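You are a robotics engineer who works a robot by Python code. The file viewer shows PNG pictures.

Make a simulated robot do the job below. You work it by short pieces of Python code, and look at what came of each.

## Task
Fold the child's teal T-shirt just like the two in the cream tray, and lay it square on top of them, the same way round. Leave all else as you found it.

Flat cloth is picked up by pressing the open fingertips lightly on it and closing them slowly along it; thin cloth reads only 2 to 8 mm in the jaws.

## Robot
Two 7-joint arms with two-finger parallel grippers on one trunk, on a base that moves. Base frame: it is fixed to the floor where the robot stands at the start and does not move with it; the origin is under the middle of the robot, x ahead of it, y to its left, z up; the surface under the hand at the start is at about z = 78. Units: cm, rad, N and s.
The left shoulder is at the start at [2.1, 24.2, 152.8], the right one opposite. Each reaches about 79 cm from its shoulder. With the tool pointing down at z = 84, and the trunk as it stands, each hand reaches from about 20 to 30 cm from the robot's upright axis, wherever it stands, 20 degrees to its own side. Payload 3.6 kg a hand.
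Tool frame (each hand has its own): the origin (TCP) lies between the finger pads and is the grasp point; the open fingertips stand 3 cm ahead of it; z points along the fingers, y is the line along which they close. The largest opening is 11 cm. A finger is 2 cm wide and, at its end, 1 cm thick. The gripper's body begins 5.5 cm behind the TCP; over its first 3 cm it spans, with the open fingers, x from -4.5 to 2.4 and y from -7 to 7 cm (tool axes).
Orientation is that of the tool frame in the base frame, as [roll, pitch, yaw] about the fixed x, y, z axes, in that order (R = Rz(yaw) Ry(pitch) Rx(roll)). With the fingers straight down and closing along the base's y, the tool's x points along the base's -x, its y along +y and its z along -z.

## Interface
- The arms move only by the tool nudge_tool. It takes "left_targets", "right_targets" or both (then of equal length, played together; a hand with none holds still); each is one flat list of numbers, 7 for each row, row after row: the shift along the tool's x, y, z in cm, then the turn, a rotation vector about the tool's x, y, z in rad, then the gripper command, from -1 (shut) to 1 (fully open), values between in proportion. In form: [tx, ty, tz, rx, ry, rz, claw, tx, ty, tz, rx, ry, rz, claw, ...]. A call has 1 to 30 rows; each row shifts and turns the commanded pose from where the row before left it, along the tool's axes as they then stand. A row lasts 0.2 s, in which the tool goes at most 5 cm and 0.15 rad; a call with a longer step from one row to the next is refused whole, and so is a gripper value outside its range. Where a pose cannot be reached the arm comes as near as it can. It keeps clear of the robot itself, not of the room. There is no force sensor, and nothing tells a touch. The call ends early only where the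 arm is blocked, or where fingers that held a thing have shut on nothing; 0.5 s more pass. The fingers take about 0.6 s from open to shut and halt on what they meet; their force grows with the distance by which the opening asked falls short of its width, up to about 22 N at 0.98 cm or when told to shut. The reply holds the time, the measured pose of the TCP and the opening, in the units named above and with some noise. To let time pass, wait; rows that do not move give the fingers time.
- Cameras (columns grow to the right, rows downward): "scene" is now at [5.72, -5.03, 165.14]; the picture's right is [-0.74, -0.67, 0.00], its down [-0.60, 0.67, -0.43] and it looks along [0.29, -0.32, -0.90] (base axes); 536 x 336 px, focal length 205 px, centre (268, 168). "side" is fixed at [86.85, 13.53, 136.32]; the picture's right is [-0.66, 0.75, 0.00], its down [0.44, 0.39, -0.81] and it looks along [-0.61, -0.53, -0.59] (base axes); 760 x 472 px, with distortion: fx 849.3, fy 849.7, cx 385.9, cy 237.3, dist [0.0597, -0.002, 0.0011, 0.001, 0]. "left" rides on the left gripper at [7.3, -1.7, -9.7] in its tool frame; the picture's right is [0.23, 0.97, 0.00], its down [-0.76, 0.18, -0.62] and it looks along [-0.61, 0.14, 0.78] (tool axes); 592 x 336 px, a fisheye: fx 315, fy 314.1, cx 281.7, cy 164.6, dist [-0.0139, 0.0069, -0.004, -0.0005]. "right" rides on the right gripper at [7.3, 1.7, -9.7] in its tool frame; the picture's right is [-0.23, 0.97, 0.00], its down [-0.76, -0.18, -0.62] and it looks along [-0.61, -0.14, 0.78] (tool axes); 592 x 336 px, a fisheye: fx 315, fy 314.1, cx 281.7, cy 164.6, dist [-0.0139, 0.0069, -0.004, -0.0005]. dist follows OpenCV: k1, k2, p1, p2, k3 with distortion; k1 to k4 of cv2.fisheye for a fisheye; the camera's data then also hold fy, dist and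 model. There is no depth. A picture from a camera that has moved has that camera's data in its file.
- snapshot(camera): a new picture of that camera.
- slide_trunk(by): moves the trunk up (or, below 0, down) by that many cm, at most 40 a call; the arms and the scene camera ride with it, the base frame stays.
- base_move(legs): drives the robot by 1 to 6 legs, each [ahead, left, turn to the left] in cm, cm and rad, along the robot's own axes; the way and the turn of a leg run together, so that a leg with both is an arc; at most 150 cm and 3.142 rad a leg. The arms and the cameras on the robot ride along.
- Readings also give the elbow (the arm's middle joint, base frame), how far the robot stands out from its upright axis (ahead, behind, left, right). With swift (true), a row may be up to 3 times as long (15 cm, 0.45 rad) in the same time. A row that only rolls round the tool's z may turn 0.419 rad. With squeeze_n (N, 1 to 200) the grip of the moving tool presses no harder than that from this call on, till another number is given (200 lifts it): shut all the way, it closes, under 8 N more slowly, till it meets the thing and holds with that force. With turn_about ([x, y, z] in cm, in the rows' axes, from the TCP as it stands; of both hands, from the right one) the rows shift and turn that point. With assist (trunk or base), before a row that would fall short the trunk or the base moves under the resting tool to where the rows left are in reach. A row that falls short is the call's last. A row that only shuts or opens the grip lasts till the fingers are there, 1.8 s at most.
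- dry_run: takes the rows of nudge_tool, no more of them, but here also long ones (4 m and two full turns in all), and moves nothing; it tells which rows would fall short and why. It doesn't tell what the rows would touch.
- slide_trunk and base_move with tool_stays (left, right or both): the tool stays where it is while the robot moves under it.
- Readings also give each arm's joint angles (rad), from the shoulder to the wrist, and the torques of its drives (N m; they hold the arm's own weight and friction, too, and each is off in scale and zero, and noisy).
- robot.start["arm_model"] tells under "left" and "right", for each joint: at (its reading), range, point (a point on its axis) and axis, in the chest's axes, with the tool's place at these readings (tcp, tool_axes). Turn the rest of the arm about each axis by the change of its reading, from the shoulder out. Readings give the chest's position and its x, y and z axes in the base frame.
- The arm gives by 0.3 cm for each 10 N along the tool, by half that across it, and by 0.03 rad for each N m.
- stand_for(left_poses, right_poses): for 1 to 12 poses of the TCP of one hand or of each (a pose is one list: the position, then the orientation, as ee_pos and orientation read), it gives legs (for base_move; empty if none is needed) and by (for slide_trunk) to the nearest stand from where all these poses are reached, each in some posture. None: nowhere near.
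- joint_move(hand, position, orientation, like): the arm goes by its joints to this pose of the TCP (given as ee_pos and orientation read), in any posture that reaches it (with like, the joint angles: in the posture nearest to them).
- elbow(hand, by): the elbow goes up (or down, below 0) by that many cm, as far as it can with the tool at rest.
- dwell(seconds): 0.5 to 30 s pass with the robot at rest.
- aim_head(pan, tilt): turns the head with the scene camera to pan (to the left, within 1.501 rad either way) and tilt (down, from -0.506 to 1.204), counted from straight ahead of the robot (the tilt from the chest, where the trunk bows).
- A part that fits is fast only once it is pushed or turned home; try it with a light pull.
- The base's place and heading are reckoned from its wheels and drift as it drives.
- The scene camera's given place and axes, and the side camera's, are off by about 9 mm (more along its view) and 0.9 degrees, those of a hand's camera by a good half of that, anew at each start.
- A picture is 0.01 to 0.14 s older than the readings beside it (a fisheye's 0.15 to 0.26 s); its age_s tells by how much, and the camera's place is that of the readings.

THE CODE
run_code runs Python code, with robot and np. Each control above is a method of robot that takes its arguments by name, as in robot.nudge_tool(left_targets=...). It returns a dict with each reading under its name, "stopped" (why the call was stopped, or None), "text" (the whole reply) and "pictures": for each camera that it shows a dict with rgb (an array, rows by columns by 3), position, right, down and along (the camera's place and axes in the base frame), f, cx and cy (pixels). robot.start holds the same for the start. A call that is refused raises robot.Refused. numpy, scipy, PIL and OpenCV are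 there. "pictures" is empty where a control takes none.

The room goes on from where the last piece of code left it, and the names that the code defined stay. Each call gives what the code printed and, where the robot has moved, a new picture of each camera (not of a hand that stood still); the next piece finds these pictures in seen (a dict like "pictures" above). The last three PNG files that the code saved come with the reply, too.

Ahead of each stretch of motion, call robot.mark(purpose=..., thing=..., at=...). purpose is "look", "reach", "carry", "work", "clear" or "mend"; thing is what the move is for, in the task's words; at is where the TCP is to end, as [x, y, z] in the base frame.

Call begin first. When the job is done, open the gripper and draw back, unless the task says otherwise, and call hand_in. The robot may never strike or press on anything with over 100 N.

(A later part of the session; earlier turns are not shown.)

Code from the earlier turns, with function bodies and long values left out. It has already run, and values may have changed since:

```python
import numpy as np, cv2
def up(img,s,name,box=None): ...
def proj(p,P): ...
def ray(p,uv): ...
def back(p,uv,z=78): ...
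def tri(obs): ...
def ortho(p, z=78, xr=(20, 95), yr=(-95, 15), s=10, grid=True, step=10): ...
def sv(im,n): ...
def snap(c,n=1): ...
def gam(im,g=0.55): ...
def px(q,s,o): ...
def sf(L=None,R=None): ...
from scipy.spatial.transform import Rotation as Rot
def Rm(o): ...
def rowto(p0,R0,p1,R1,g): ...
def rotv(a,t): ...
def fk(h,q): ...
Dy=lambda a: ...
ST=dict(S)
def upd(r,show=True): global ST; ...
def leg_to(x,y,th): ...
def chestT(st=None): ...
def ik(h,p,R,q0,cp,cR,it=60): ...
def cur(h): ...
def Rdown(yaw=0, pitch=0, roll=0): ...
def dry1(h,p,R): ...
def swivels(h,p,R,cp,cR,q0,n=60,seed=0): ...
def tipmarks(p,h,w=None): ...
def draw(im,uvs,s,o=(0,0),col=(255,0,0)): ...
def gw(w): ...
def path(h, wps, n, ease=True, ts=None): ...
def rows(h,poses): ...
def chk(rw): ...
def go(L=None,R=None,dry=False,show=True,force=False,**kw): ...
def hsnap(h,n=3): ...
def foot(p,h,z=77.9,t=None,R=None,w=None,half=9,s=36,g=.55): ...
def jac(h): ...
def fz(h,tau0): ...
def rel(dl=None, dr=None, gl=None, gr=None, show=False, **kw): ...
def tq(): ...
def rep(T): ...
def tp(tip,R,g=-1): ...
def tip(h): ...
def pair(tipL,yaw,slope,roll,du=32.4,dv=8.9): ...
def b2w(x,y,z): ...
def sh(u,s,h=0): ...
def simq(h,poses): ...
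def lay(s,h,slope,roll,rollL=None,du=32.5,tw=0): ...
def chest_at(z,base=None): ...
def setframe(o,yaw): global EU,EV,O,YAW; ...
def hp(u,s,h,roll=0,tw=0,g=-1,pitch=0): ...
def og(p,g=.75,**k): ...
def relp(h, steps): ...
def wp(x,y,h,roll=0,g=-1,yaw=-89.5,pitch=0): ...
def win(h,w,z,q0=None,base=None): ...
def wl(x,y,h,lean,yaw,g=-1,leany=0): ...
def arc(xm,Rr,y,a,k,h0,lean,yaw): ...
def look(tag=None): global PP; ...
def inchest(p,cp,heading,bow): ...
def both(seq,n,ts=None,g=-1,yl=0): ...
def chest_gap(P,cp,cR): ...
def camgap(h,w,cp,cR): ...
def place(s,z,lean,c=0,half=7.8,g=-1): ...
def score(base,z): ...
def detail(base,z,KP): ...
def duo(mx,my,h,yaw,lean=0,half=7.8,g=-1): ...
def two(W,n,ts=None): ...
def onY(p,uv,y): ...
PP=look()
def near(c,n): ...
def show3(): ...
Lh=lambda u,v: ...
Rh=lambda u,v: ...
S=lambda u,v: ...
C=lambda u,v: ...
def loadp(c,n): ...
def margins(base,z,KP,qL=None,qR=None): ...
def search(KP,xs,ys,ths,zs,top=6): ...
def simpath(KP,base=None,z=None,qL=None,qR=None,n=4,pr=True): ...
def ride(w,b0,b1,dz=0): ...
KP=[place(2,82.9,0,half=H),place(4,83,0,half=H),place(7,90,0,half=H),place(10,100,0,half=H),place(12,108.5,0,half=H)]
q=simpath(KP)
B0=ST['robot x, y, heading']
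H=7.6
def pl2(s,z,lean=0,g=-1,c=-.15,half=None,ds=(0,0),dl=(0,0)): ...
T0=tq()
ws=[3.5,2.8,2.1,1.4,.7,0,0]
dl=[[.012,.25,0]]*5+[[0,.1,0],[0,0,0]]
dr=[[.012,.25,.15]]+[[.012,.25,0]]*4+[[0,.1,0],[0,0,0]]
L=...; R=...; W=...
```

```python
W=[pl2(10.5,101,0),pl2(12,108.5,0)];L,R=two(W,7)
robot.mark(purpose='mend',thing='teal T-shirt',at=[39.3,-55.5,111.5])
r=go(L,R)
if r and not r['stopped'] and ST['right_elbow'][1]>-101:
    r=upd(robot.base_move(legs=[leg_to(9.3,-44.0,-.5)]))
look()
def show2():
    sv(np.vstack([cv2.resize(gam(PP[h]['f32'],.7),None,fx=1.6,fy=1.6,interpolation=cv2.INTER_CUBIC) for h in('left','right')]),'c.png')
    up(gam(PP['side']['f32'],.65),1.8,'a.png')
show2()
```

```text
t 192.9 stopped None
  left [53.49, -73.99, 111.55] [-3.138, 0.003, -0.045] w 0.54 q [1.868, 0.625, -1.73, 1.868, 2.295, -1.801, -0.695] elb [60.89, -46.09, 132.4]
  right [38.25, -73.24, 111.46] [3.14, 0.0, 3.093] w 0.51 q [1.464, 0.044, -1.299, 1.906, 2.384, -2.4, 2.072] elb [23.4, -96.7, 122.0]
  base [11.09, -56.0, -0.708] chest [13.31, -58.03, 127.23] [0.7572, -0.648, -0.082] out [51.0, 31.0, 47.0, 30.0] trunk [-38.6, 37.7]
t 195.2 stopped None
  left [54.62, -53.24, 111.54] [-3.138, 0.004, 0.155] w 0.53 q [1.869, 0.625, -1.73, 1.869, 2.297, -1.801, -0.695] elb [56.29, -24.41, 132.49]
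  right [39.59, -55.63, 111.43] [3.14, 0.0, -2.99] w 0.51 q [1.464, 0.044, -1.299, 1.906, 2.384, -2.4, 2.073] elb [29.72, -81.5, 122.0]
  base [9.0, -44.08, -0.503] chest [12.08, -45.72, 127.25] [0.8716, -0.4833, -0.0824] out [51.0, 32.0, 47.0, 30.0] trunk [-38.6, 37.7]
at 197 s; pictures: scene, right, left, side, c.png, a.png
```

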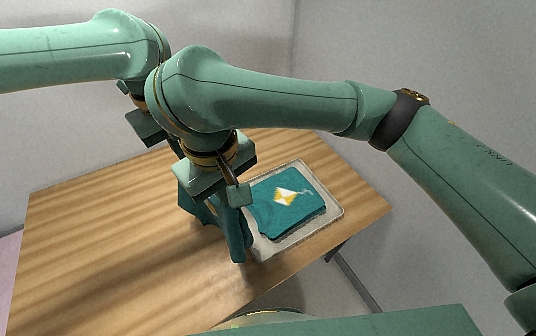

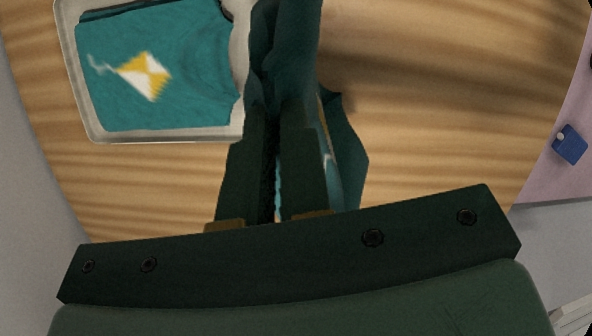

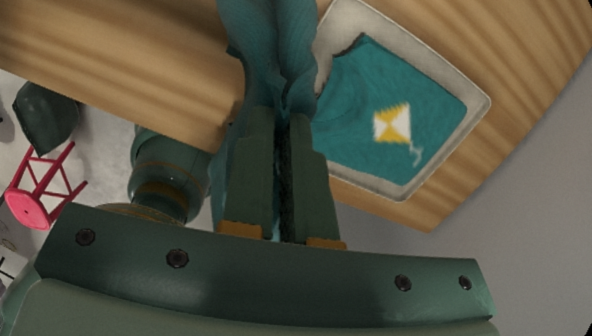

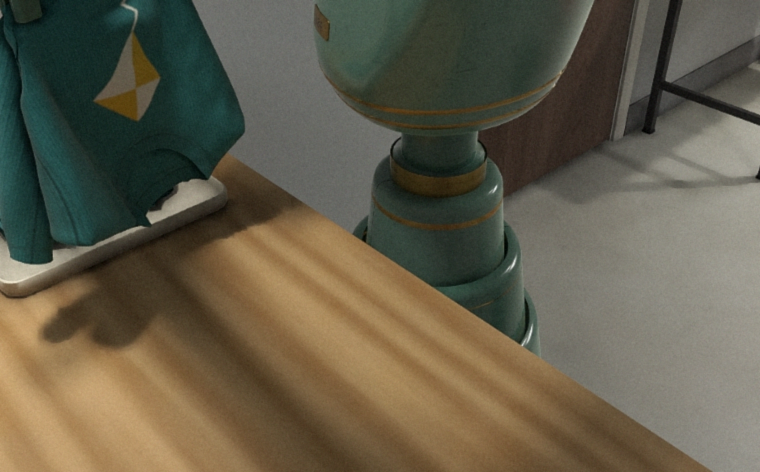

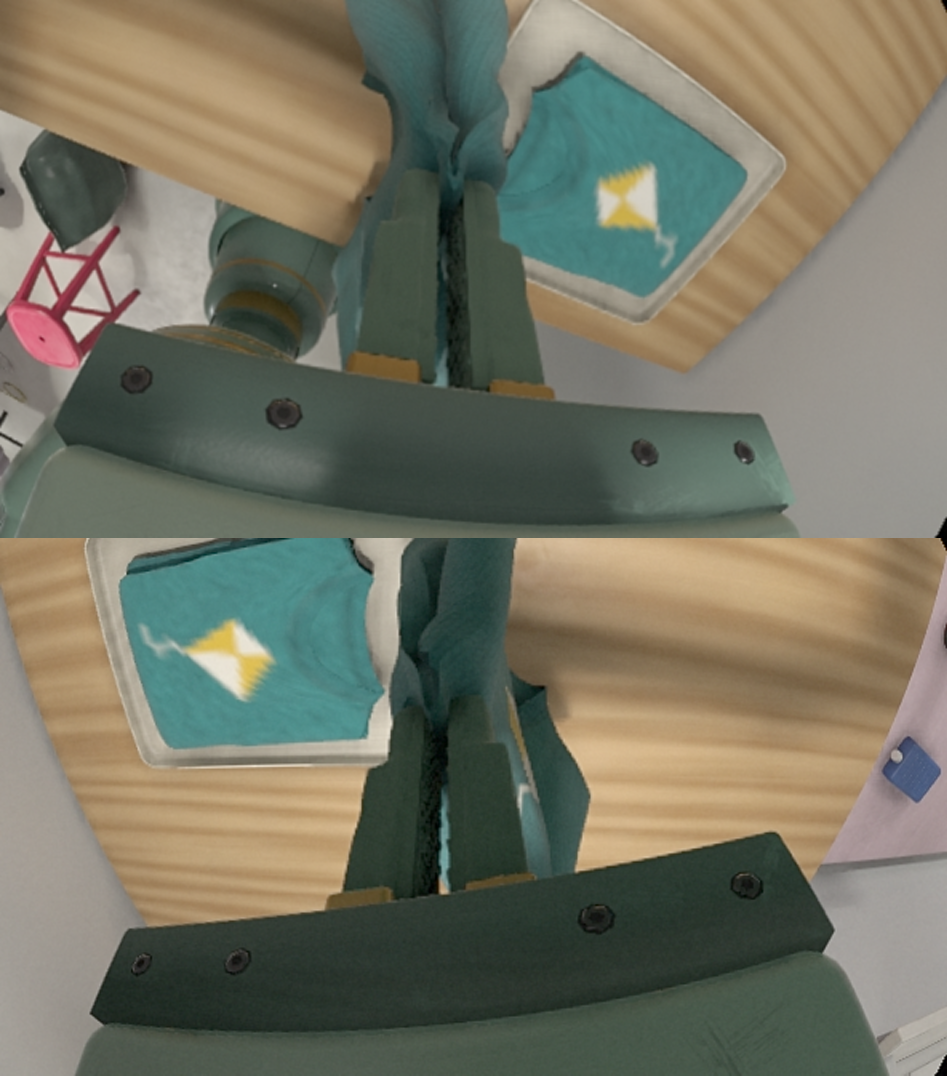

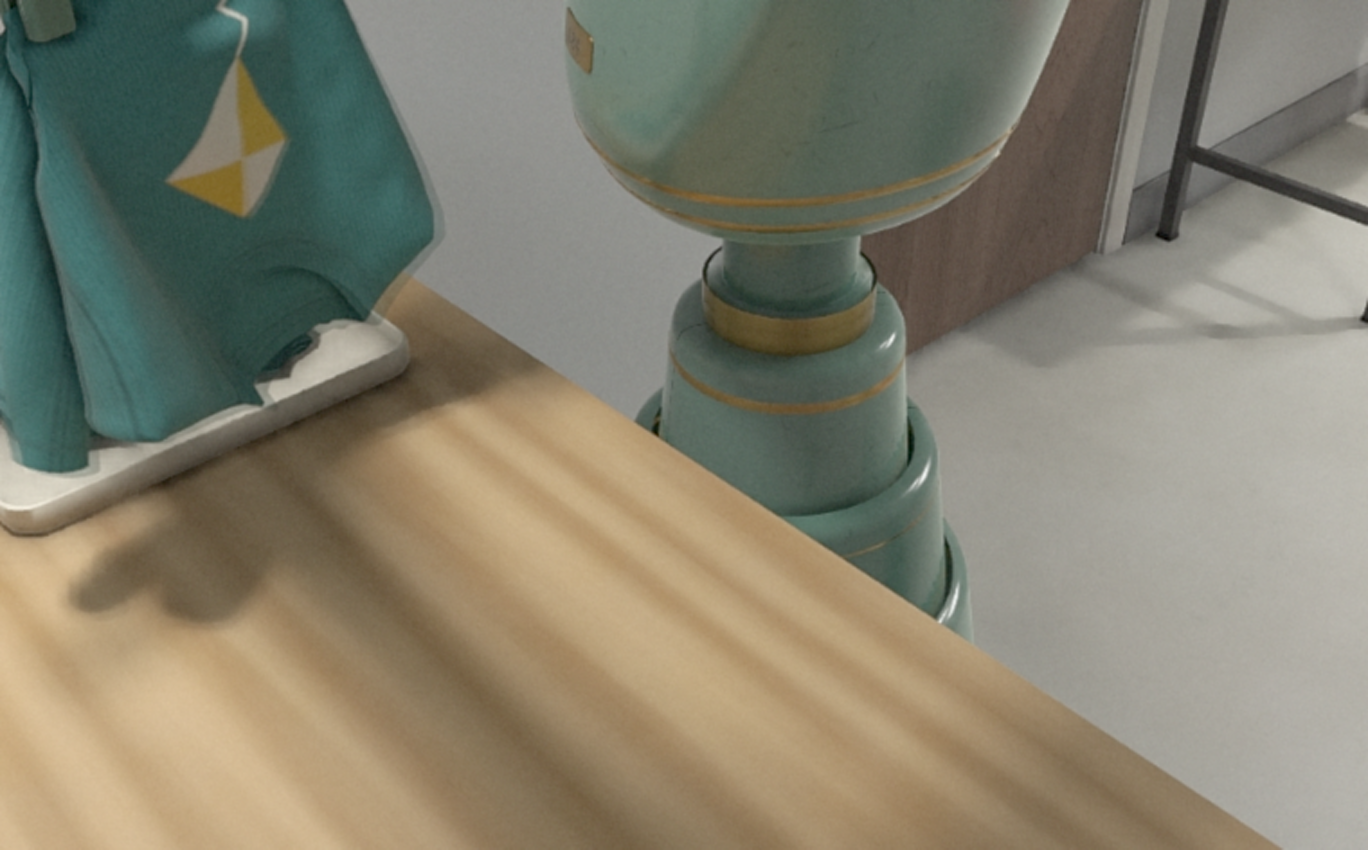

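```python
now=[(*cur(h),-1) for h in('left','right')]
q=simpath([now,pl2(32.5,103.7),pl2(37,99),pl2(42,94.5)])
for B1 in[(8.5,-31,-.35),(8.5,-29,-.4),(9,-28,-.45)]:
    print(B1);simpath([pl2(42,94.5),pl2(50,87),pl2(58,80.3,5),pl2(50,86),pl2(37,79),pl2(46,94)],B1,None,q['left'],q['right'],n=8)
```

```text
[ 40. -56. 111.]  | l e0.0 q[ 1.87  0.62 -1.73  1.85  2.3  -1.81 -0.71] el[ 56. -24. 132.] cam33.9 | r e0.0 q[ 1.47  0.05 -1.29  1.9   2.38 -2.41  2.07] el[ 30. -81. 122.] cam7.4
[ 39. -53. 107.]  | l e0.0 q[ 1.73  0.61 -1.7   1.86  2.15 -1.77 -0.9 ] el[ 56. -25. 129.] cam34.9 | r e0.0 q[ 1.36 -0.02 -1.38  1.87  2.2  -2.33  2.24] el[ 30. -79. 119.] cam5.9
[ 40. -48. 102.]  | l e0.0 q[ 1.62  0.75 -1.73  1.96  1.99 -1.7  -0.95] el[ 56. -20. 126.] cam34.7 | r e0.0 q[ 1.22 -0.14 -1.43  1.76  2.02 -2.32  2.21] el[ 30. -75. 115.] cam5.1
[ 40. -43.  98.]  | l e0.0 q[ 1.51  0.9  -1.75  2.03  1.84 -1.62 -1.04] el[ 55. -16. 123.] cam34.9 | r e0.0 q[ 1.07 -0.28 -1.48  1.58  1.82 -2.28  2.14] el[ 29. -70. 111.] cam4.8
(8.5, -31, -0.35)
[ 40. -43.  98.]  | l e0.0 q[ 1.5   0.25 -1.69  1.45  1.94 -1.67 -1.12] el[ 52. -16. 122.] cam37.9 | r e0.0 q[ 1.09  0.25 -1.36  1.96  1.9  -2.29  2.12] el[ 28. -69. 111.] cam9.1
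[ 40. -35.  90.]  | l e0.0 q[ 1.35  0.47 -1.73  1.59  1.73 -1.53 -1.21] el[ 52.  -9. 118.] cam37.9 | r e0.0 q[ 0.89  0.01 -1.41  1.68  1.58 -2.19  2.  ] el[ 27. -61. 106.] cam8.7
[ 41. -28.  83.]  | l e0.0 q[ 1.24  0.58 -1.79  1.57  1.59 -1.45 -1.31] el[ 50.  -5. 115.] cam39.5 | r e0.0 q[ 0.74 -0.18 -1.44  1.34  1.25 -1.85  1.72] el[ 26. -54. 103.] cam10.1
[ 40. -35.  89.]  | l e0.0 q[ 1.33  0.46 -1.73  1.57  1.71 -1.51 -1.22] el[ 51.  -9. 117.] cam38.2 | r e0.0 q[ 0.86  0.01 -1.4   1.66  1.53 -2.17  1.96] el[ 27. -61. 105.] cam9.0
[ 40. -48.  82.]  | l e0.0 q[ 1.18 -0.07 -1.7   0.82  1.67 -1.41 -1.47] el[ 46. -24. 113.] cam42.1 | r e0.0 q[ 0.74  0.35 -1.31  1.71  1.32 -1.9   1.55] el[ 20. -69. 103.] cam14.5
[ 40. -39.  97.]  | l e0.0 q[ 1.48  0.38 -1.68  1.58  1.91 -1.67 -1.11] el[ 52. -12. 121.] cam37.2 | r e0.0 q[ 1.08  0.13 -1.39  1.88  1.87 -2.29  2.17] el[ 29. -66. 110.] cam8.0
(8.5, -29, -0.4)
[ 40. -43.  98.]  | l e0.0 q[ 1.51  0.26 -1.7   1.44  1.95 -1.66 -1.09] el[ 53. -16. 122.] cam38.3 | r e0.0 q[ 1.08  0.25 -1.34  1.94  1.9  -2.29  2.04] el[ 26. -68. 111.] cam9.9
[ 40. -35.  90.]  | l e0.0 q[ 1.36  0.48 -1.74  1.59  1.73 -1.52 -1.17] el[ 53.  -9. 118.] cam38.1 | r e0.0 q[ 0.88  0.02 -1.39  1.68  1.57 -2.19  1.93] el[ 26. -60. 106.] cam9.0
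[ 41. -28.  83.]  | l e0.0 q[ 1.24  0.59 -1.8   1.58  1.59 -1.45 -1.26] el[ 51.  -5. 115.] cam39.4 | r e0.0 q[ 0.74 -0.17 -1.43  1.36  1.26 -1.87  1.67] el[ 24. -53. 103.] cam10.0
[ 40. -35.  89.]  | l e0.0 q[ 1.34  0.47 -1.74  1.57  1.71 -1.5  -1.18] el[ 52.  -9. 117.] cam38.3 | r e0.0 q[ 0.85  0.02 -1.38  1.66  1.53 -2.18  1.9 ] el[ 25. -60. 105.] cam9.3
[ 40. -48.  82.]  | l e0.0 q[ 1.18 -0.07 -1.69  0.78  1.68 -1.4  -1.46] el[ 46. -24. 113.] cam42.7 | r e0.0 q[ 0.74  0.34 -1.29  1.68  1.32 -1.9   1.47] el[ 18. -68. 103.] cam15.6
[ 40. -39.  97.]  | l e0.0 q[ 1.48  0.39 -1.69  1.58  1.91 -1.67 -1.08] el[ 53. -12. 122.] cam37.5 | r e0.0 q[ 1.07  0.14 -1.37  1.87  1.87 -2.3   2.1 ] el[ 28. -65. 110.] cam8.6
(9, -28, -0.45)
[ 40. -43.  98.]  | l e0.0 q[ 1.51  0.3  -1.7   1.48  1.94 -1.66 -1.04] el[ 54. -16. 122.] cam38.0 | r e0.0 q[ 1.08  0.23 -1.34  1.92  1.9  -2.3   2.  ] el[ 25. -67. 111.] cam10.0
[ 40. -35.  90.]  | l e0.0 q[ 1.36  0.52 -1.74  1.63  1.72 -1.51 -1.12] el[ 54.  -9. 118.] cam37.6 | r e0.0 q[ 0.88  0.01 -1.4   1.68  1.57 -2.2   1.89] el[ 25. -59. 105.] cam8.7
[ 41. -28.  83.]  | l e0.0 q[ 1.24  0.63 -1.81  1.62  1.58 -1.44 -1.2 ] el[ 53.  -4. 116.] cam38.8 | r e0.0 q[ 0.73 -0.18 -1.43  1.36  1.25 -1.88  1.64] el[ 23. -52. 103.] cam9.3
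[ 40. -35.  89.]  | l e0.0 q[ 1.34  0.51 -1.75  1.61  1.7  -1.5  -1.13] el[ 54.  -9. 118.] cam37.8 | r e0.0 q[ 0.85  0.01 -1.39  1.66  1.53 -2.19  1.86] el[ 24. -59. 105.] cam9.0
[ 40. -48.  82.]  | l e0.0 q[ 1.19 -0.02 -1.7   0.85  1.68 -1.4  -1.39] el[ 48. -24. 113.] cam42.5 | r e0.0 q[ 0.74  0.32 -1.29  1.65  1.32 -1.9   1.42] el[ 17. -67. 103.] cam15.9
[ 40. -39.  97.]  | l e0.0 q[ 1.49  0.43 -1.7   1.62  1.91 -1.66 -1.03] el[ 55. -12. 122.] cam37.1 | r e0.0 q[ 1.07  0.12 -1.37  1.86  1.87 -2.31  2.06] el[ 26. -64. 110.] cam8.5
at 197 s; pictures: none, as the robot has not moved
```

```python
H=7.7
robot.mark(purpose='mend',thing='teal T-shirt',at=[float(x) for x in pl2(58,80.3,5)[1][0]])
L,R=two([pl2(32.2,103.8),pl2(37,99.2),pl2(42.5,94.3)],8);r=go(L,R,show=False)
if r and not r['stopped']:
    r=upd(robot.base_move(legs=[leg_to(8.5,-31,-.35)],tool_stays='both'))
    if not r['stopped']:
        L,R=two([pl2(50,87),pl2(57.8,80.6,3)],8);r=go(L,R)
look();show2()
def top(xr=(28,68),yr=(-62,2),z=79.5,s=13,cams=('scene','side'),name='b.png',vert=True):
    ims=[og(PP[c],z=z,xr=xr,yr=yr,s=s,step=4) for c in cams];sv(np.vstack(ims) if vert else np.hstack(ims),name)
top(s=18)
```

```text
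t 202.4 stopped None
  left [55.06, -43.46, 97.31] [3.14, -0.003, -0.044] w 0.53 q [1.489, 0.281, -1.691, 1.491, 1.925, -1.669, -1.1] elb [52.31, -15.11, 121.81]
  right [39.69, -42.67, 97.31] [-3.137, -0.003, 3.094] w 0.51 q [1.105, 0.234, -1.398, 1.957, 1.894, -2.251, 2.128] elb [28.81, -69.0, 111.5]
  base [8.91, -31.45, -0.349] chest [11.76, -32.23, 127.32] [0.9359, -0.3426, -0.0816] out [57.0, 31.0, 37.0, 35.0] trunk [-38.7, 37.6]
t 204.8 stopped None
  left [55.77, -28.41, 83.59] [-3.089, -0.004, -0.05] w 0.53 q [1.211, 0.616, -1.758, 1.604, 1.564, -1.436, -1.314] elb [50.09, -3.89, 115.12]
  right [40.4, -27.66, 83.55] [3.093, 0.002, 3.096] w 0.51 q [0.777, -0.194, -1.492, 1.34, 1.292, -1.874, 1.78] elb [26.49, -54.0, 104.2]
  base [8.91, -31.46, -0.349] chest [11.74, -32.27, 127.31] [0.9359, -0.3427, -0.0816] out [52.0, 31.0, 47.0, 30.0] trunk [-38.7, 37.6]
at 208 s; pictures: scene, right, left, side, c.png, a.png, b.png
```

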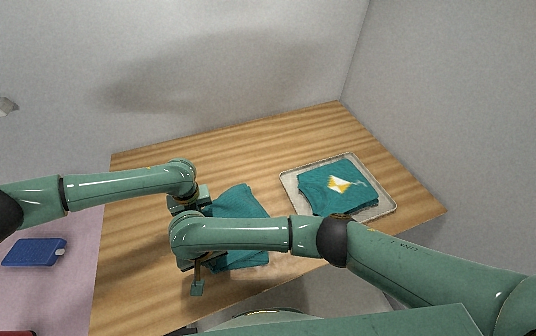

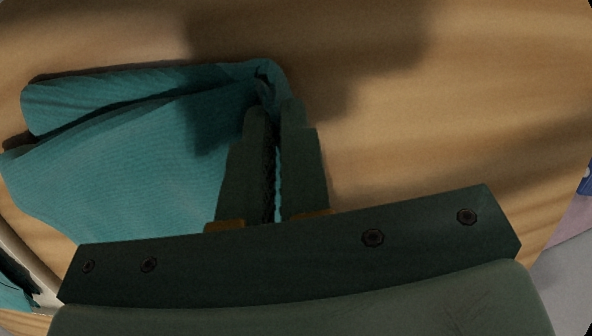

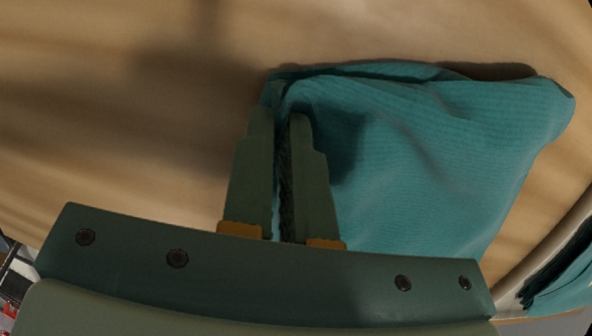

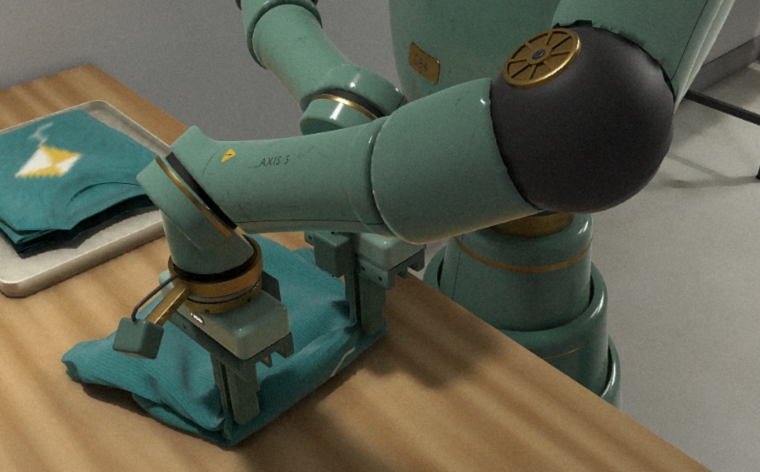

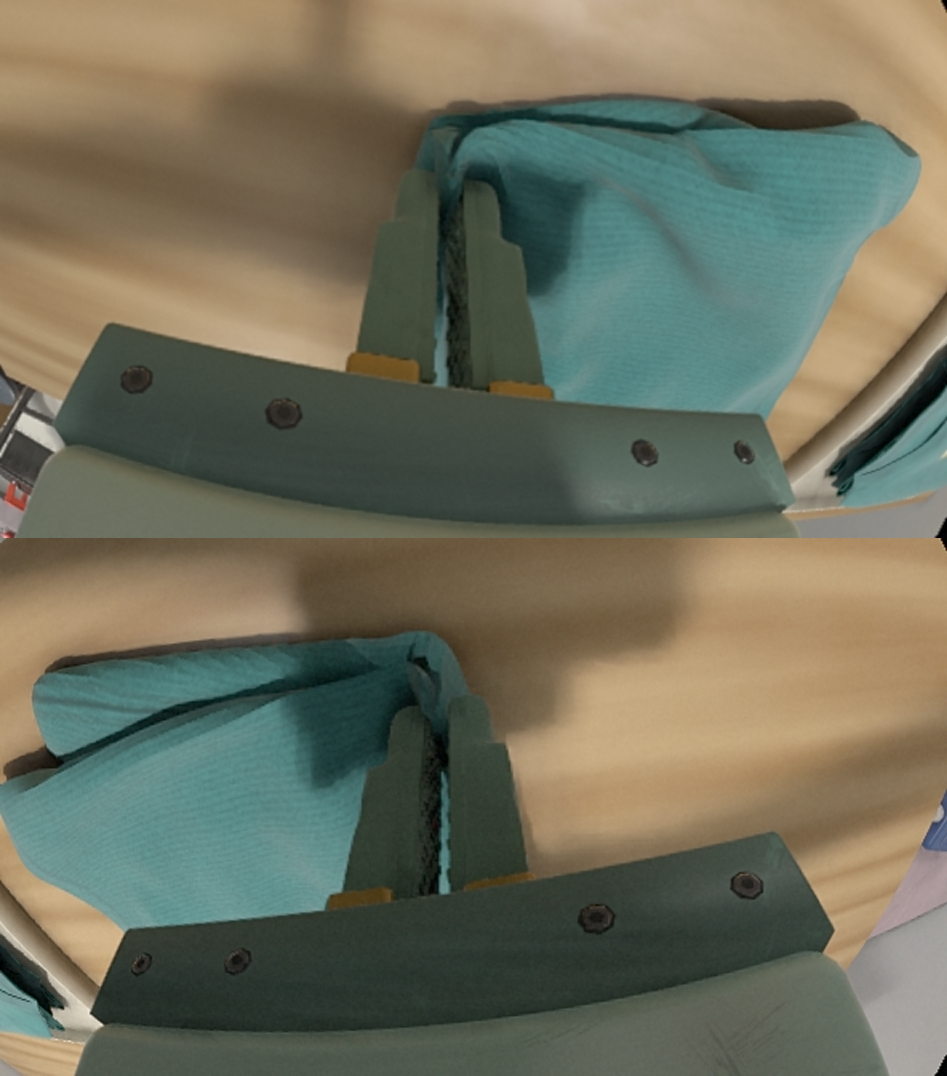

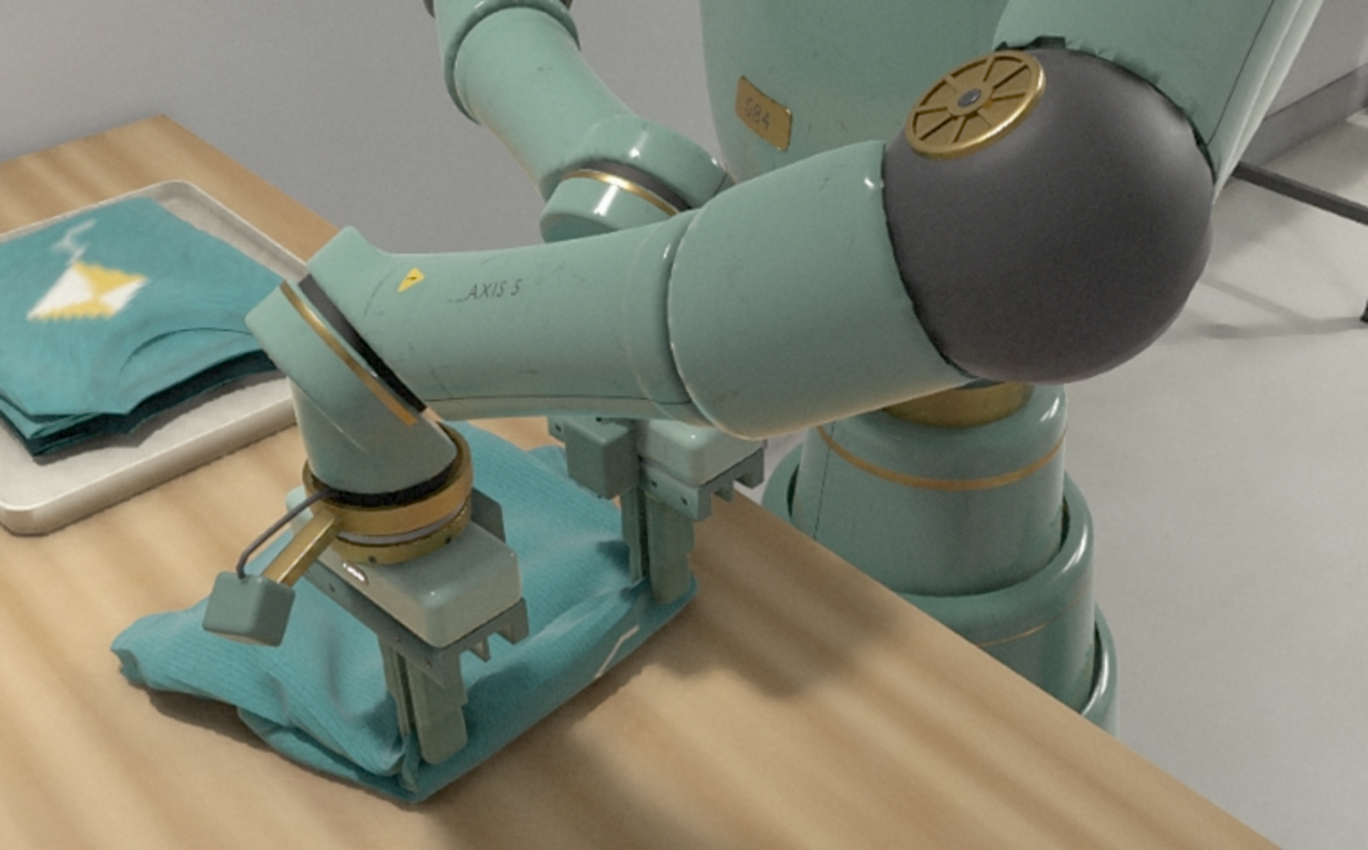

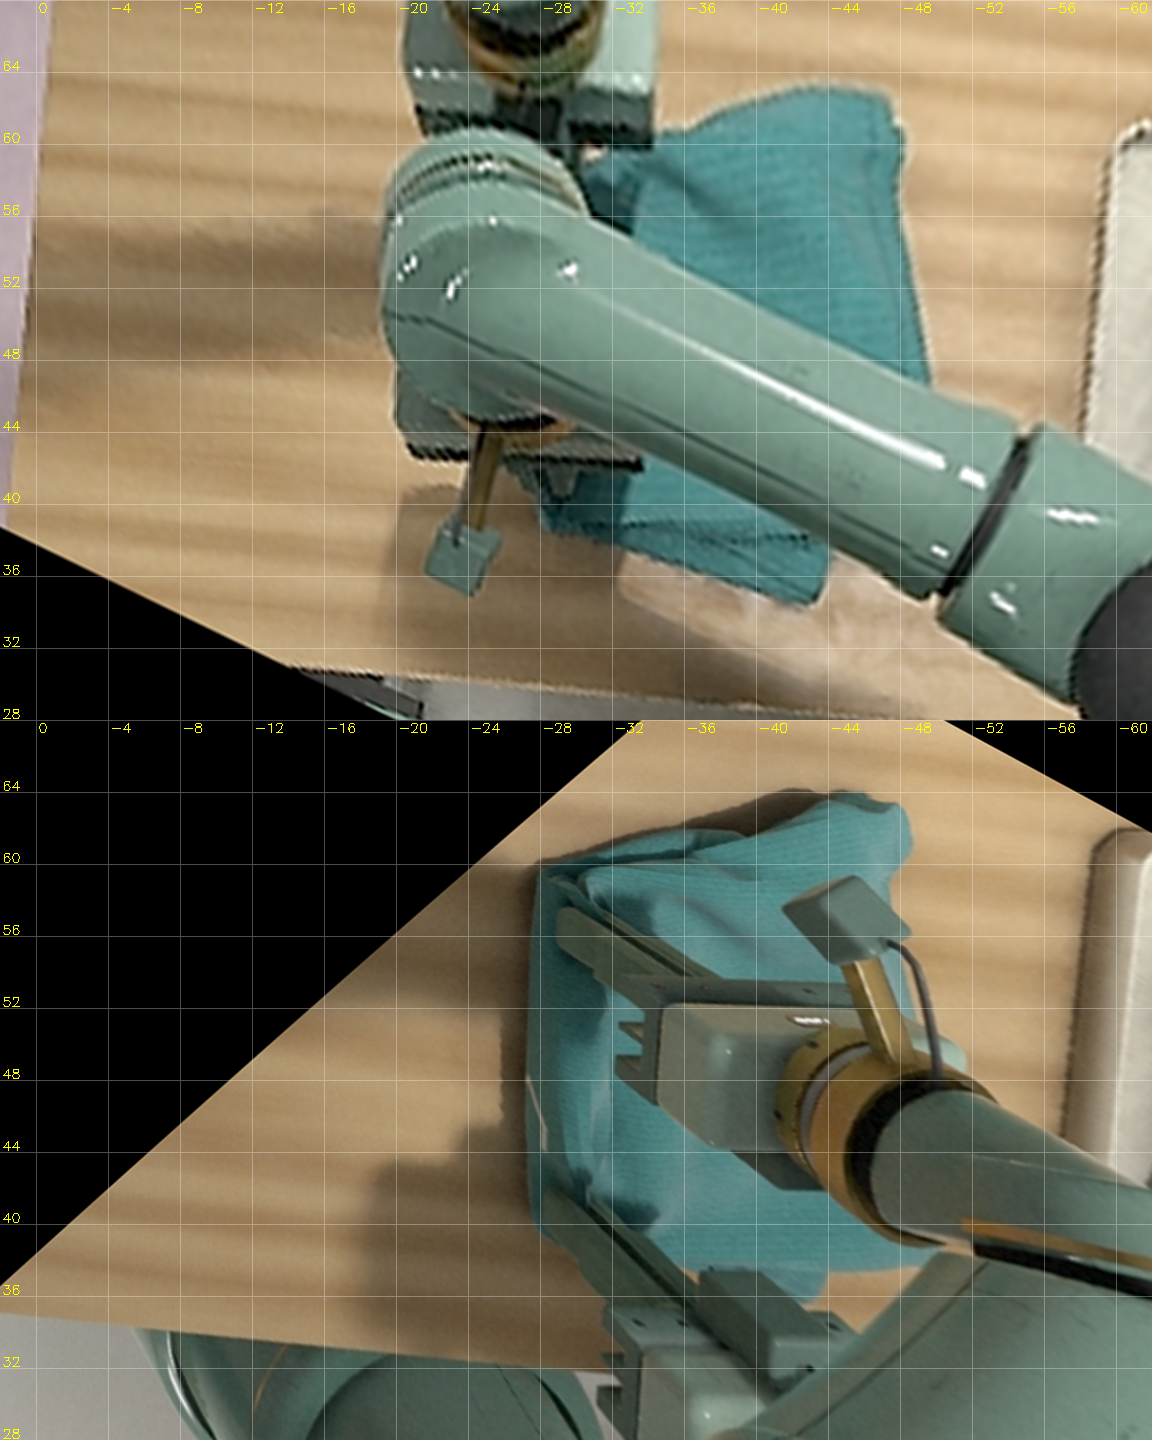

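```python
up(gam(PP['right']['f32'],.55),4.5,'a.png',(0,40,330,260))
up(gam(PP['left']['f32'],.55),4.5,'c.png',(250,40,592,270))
a=cv2.resize(gam(PP['side']['f32'],.55)[220:470,40:420],None,fx=3,fy=3,interpolation=cv2.INTER_CUBIC)
b=cv2.resize(gam(PP['scene']['f32'],.6)[170:295,150:340],None,fx=6,fy=6,interpolation=cv2.INTER_CUBIC)
sv(np.vstack([a,b]),'b.png')
```

```text
at 208 s; pictures: a.png, c.png, b.png
```

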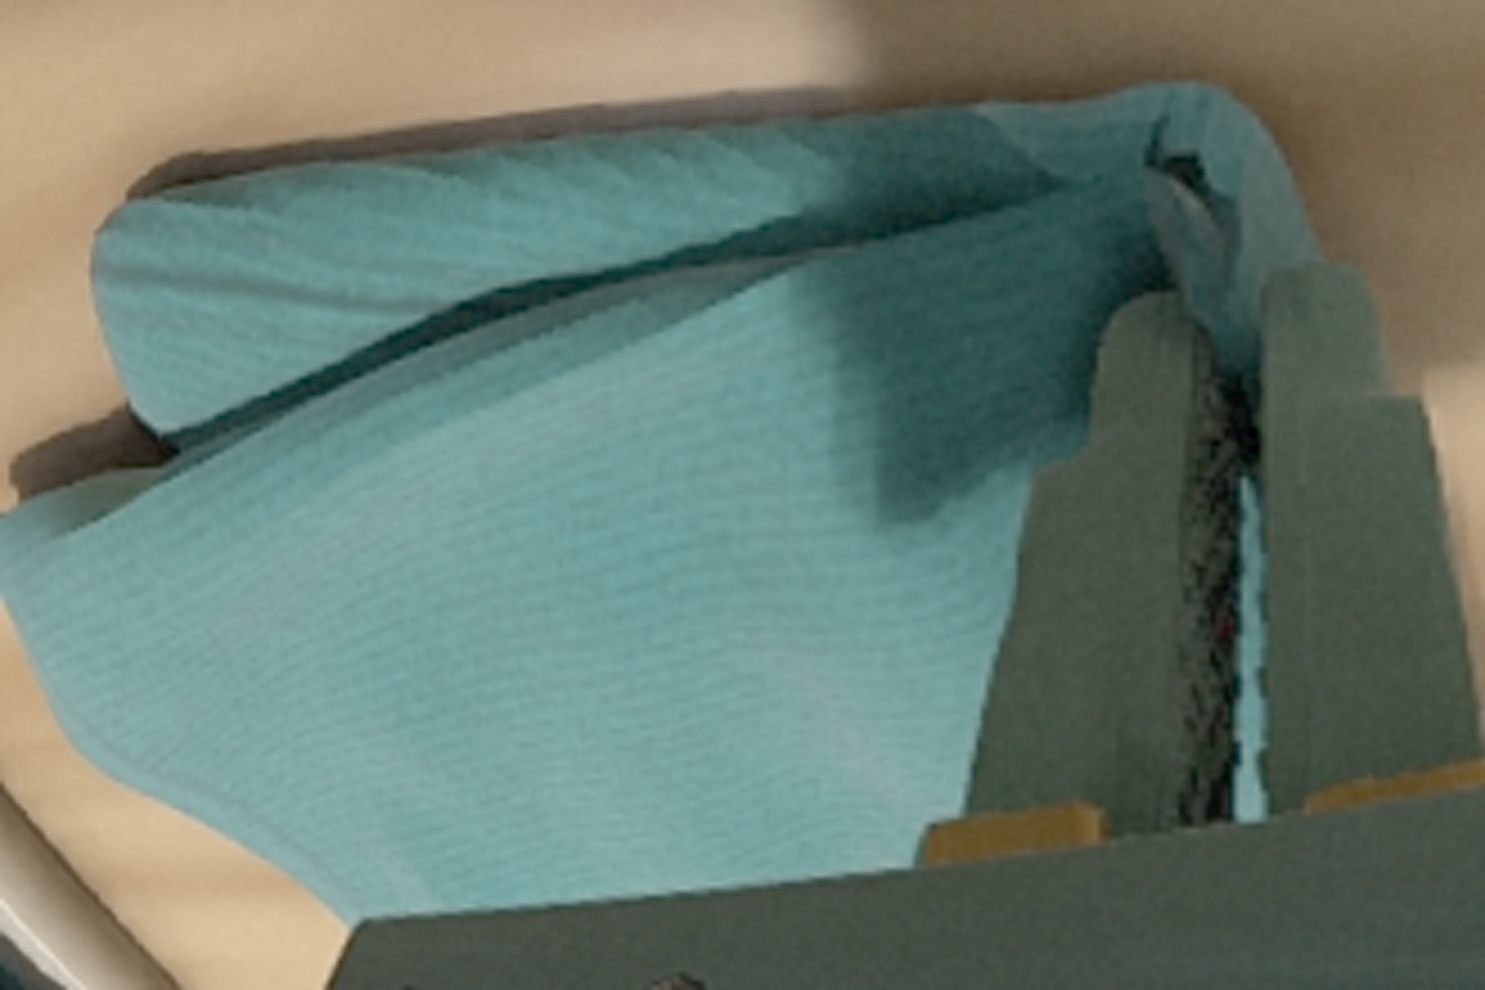

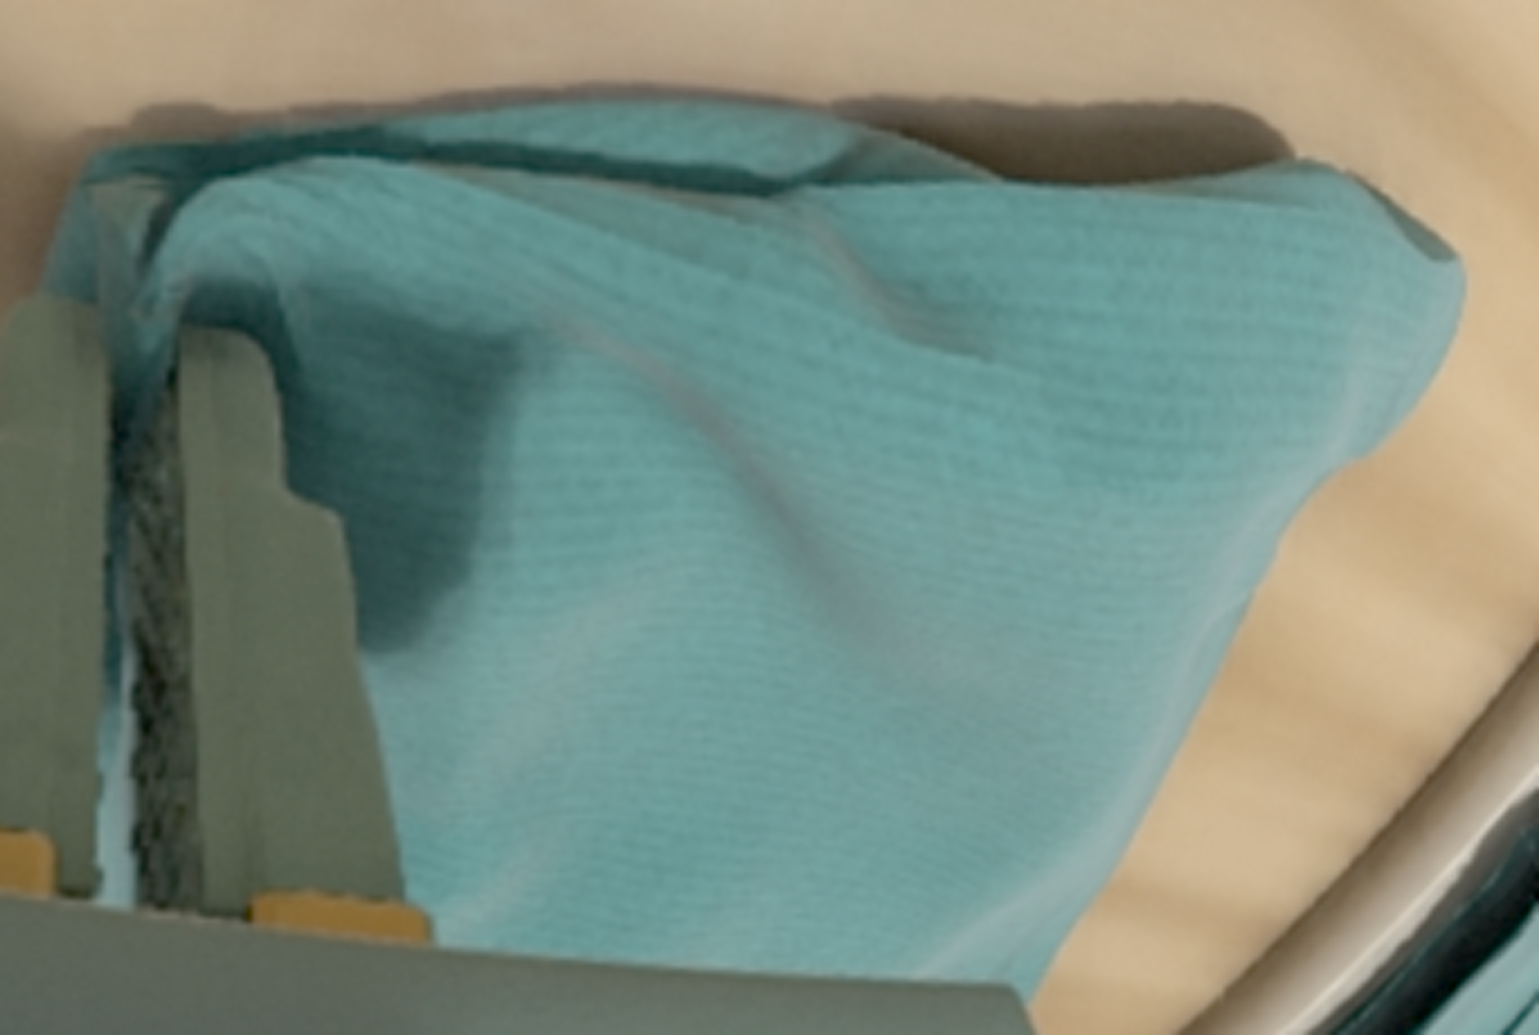

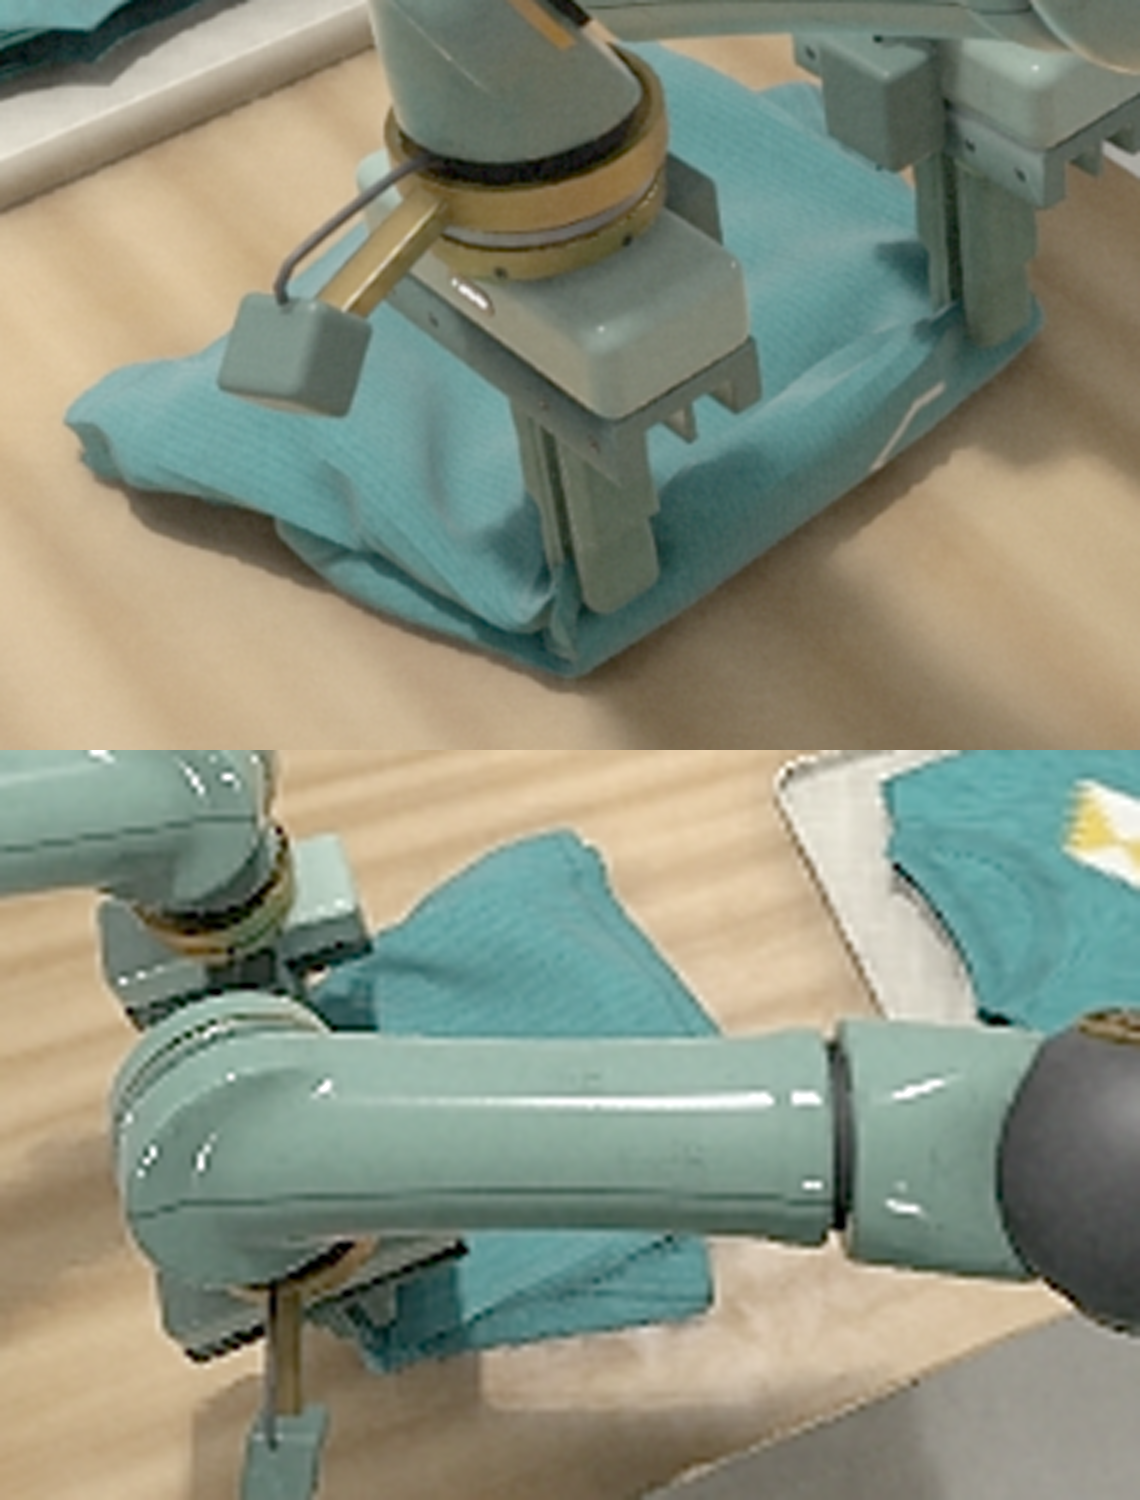

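```python
now=[(*cur(h),-1) for h in('left','right')]
H=7.85
q=simpath([now,pl2(50,91),pl2(42,102),pl2(38,108.5)],n=8)
B0=ST['robot x, y, heading'];B1=(8.0,-52.5,-.36)
W=[ride(w,B0,B1) for w in pl2(38,108.5)]
q=simpath([W,pl2(22,104),pl2(30,101),pl2(38,97)],B1,None,q['left'],q['right'],n=8)
q=simpath([pl2(38,97),pl2(46,91),pl2(58,80.8,3)],(8.7,-31.2,-.35),None,q['left'],q['right'],n=8)
```

```text
[ 40. -28.  84.]  | l e0.0 q[ 1.22  0.62 -1.76  1.61  1.56 -1.44 -1.31] el[ 50.  -4. 115.] cam39.1 | r e0.0 q[ 0.78 -0.2  -1.49  1.34  1.29 -1.88  1.79] el[ 27. -54. 104.] cam9.6
[ 40. -35.  94.]  | l e0.0 q[ 1.42  0.51 -1.7   1.67  1.81 -1.61 -1.15] el[ 52.  -8. 120.] cam36.9 | r e0.0 q[ 0.99  0.01 -1.43  1.77  1.74 -2.25  2.15] el[ 30. -62. 108.] cam7.0
[ 40. -43. 105.]  | l e0.0 q[ 1.65  0.29 -1.66  1.53  2.12 -1.79 -1.04] el[ 53. -15. 127.] cam37.0 | r e0.0 q[ 1.31  0.24 -1.35  2.04  2.17 -2.32  2.28] el[ 31. -70. 117.] cam7.7
[ 39. -47. 112.]  | l e0.0 q[ 1.77  0.16 -1.62  1.37  2.29 -1.89 -1.02] el[ 52. -19. 131.] cam37.2 | r e0.0 q[ 1.49  0.36 -1.29  2.09  2.4  -2.33  2.27] el[ 31. -74. 123.] cam8.5
[ 38. -69. 112.]  | l e0.0 q[ 1.77  0.16 -1.62  1.37  2.29 -1.89 -1.02] el[ 51. -41. 131.] cam37.2 | r e0.0 q[ 1.49  0.36 -1.29  2.09  2.4  -2.33  2.27] el[ 29. -95. 123.] cam8.5
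[ 39. -63. 107.]  | l e0.0 q[ 1.69  0.34 -1.65  1.59  2.17 -1.81 -1.01] el[ 52. -35. 128.] cam36.5 | r e0.0 q[ 1.38  0.19 -1.36  2.02  2.23 -2.31  2.31] el[ 31. -90. 119.] cam7.1
[ 39. -55. 104.]  | l e0.0 q[ 1.63  0.59 -1.67  1.82  2.07 -1.77 -1.05] el[ 52. -27. 126.] cam35.8 | r e0.0 q[ 1.3  -0.05 -1.42  1.84  2.1  -2.29  2.35] el[ 33. -83. 117.] cam5.5
[ 39. -47. 100.]  | l e0.0 q[ 1.52  0.83 -1.67  1.96  1.93 -1.71 -1.17] el[ 50. -20. 124.] cam36.3 | r e0.0 q[ 1.17 -0.29 -1.47  1.57  1.9  -2.26  2.28] el[ 33. -75. 114.] cam5.9
[ 39. -47. 100.]  | l e0.0 q[ 1.53  0.14 -1.65  1.32  2.   -1.74 -1.11] el[ 51. -20. 123.] cam38.5 | r e0.0 q[ 1.14  0.37 -1.32  2.06  2.   -2.3   2.11] el[ 27. -73. 113.] cam9.8
[ 40. -39.  94.]  | l e0.0 q[ 1.42  0.37 -1.69  1.54  1.83 -1.63 -1.15] el[ 52. -12. 120.] cam37.5 | r e0.0 q[ 0.99  0.13 -1.39  1.85  1.75 -2.26  2.1 ] el[ 28. -65. 108.] cam8.1
[ 40. -27.  84.]  | l e0.0 q[ 1.21  0.62 -1.74  1.6   1.57 -1.45 -1.33] el[ 50.  -4. 115.] cam39.5 | r e0.0 q[ 0.75 -0.2  -1.45  1.34  1.27 -1.91  1.78] el[ 26. -54. 104.] cam9.6
at 208 s; pictures: none, as the robot has not moved
```

```python
robot.mark(purpose='mend',thing='teal T-shirt',at=[38.4,-69.0,112.0])
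L,R=two([pl2(51,91),pl2(43,103),pl2(38,109)],11);r=go(L,R,show=False)
if r and not r['stopped']:
    r=upd(robot.base_move(legs=[leg_to(8.0,-52.5,-.36)]))
look();show2()
```

```text
t 213.5 stopped None
  left [53.82, -69.27, 112.01] [-3.141, 0.007, -0.059] w 0.53 q [1.77, 0.15, -1.616, 1.351, 2.311, -1.908, -1.025] elb [50.7, -40.4, 130.8]
  right [38.07, -68.41, 111.94] [3.138, -0.002, 3.079] w 0.51 q [1.497, 0.363, -1.286, 2.089, 2.417, -2.327, 2.264] elb [28.89, -94.7, 123.41]
  base [7.69, -51.47, -0.357] chest [10.66, -53.03, 127.34] [0.9321, -0.3529, -0.0817] out [58.0, 31.0, 32.0, 39.0] trunk [-38.7, 37.6]
at 216 s; pictures: scene, right, left, side, c.png, a.png
```

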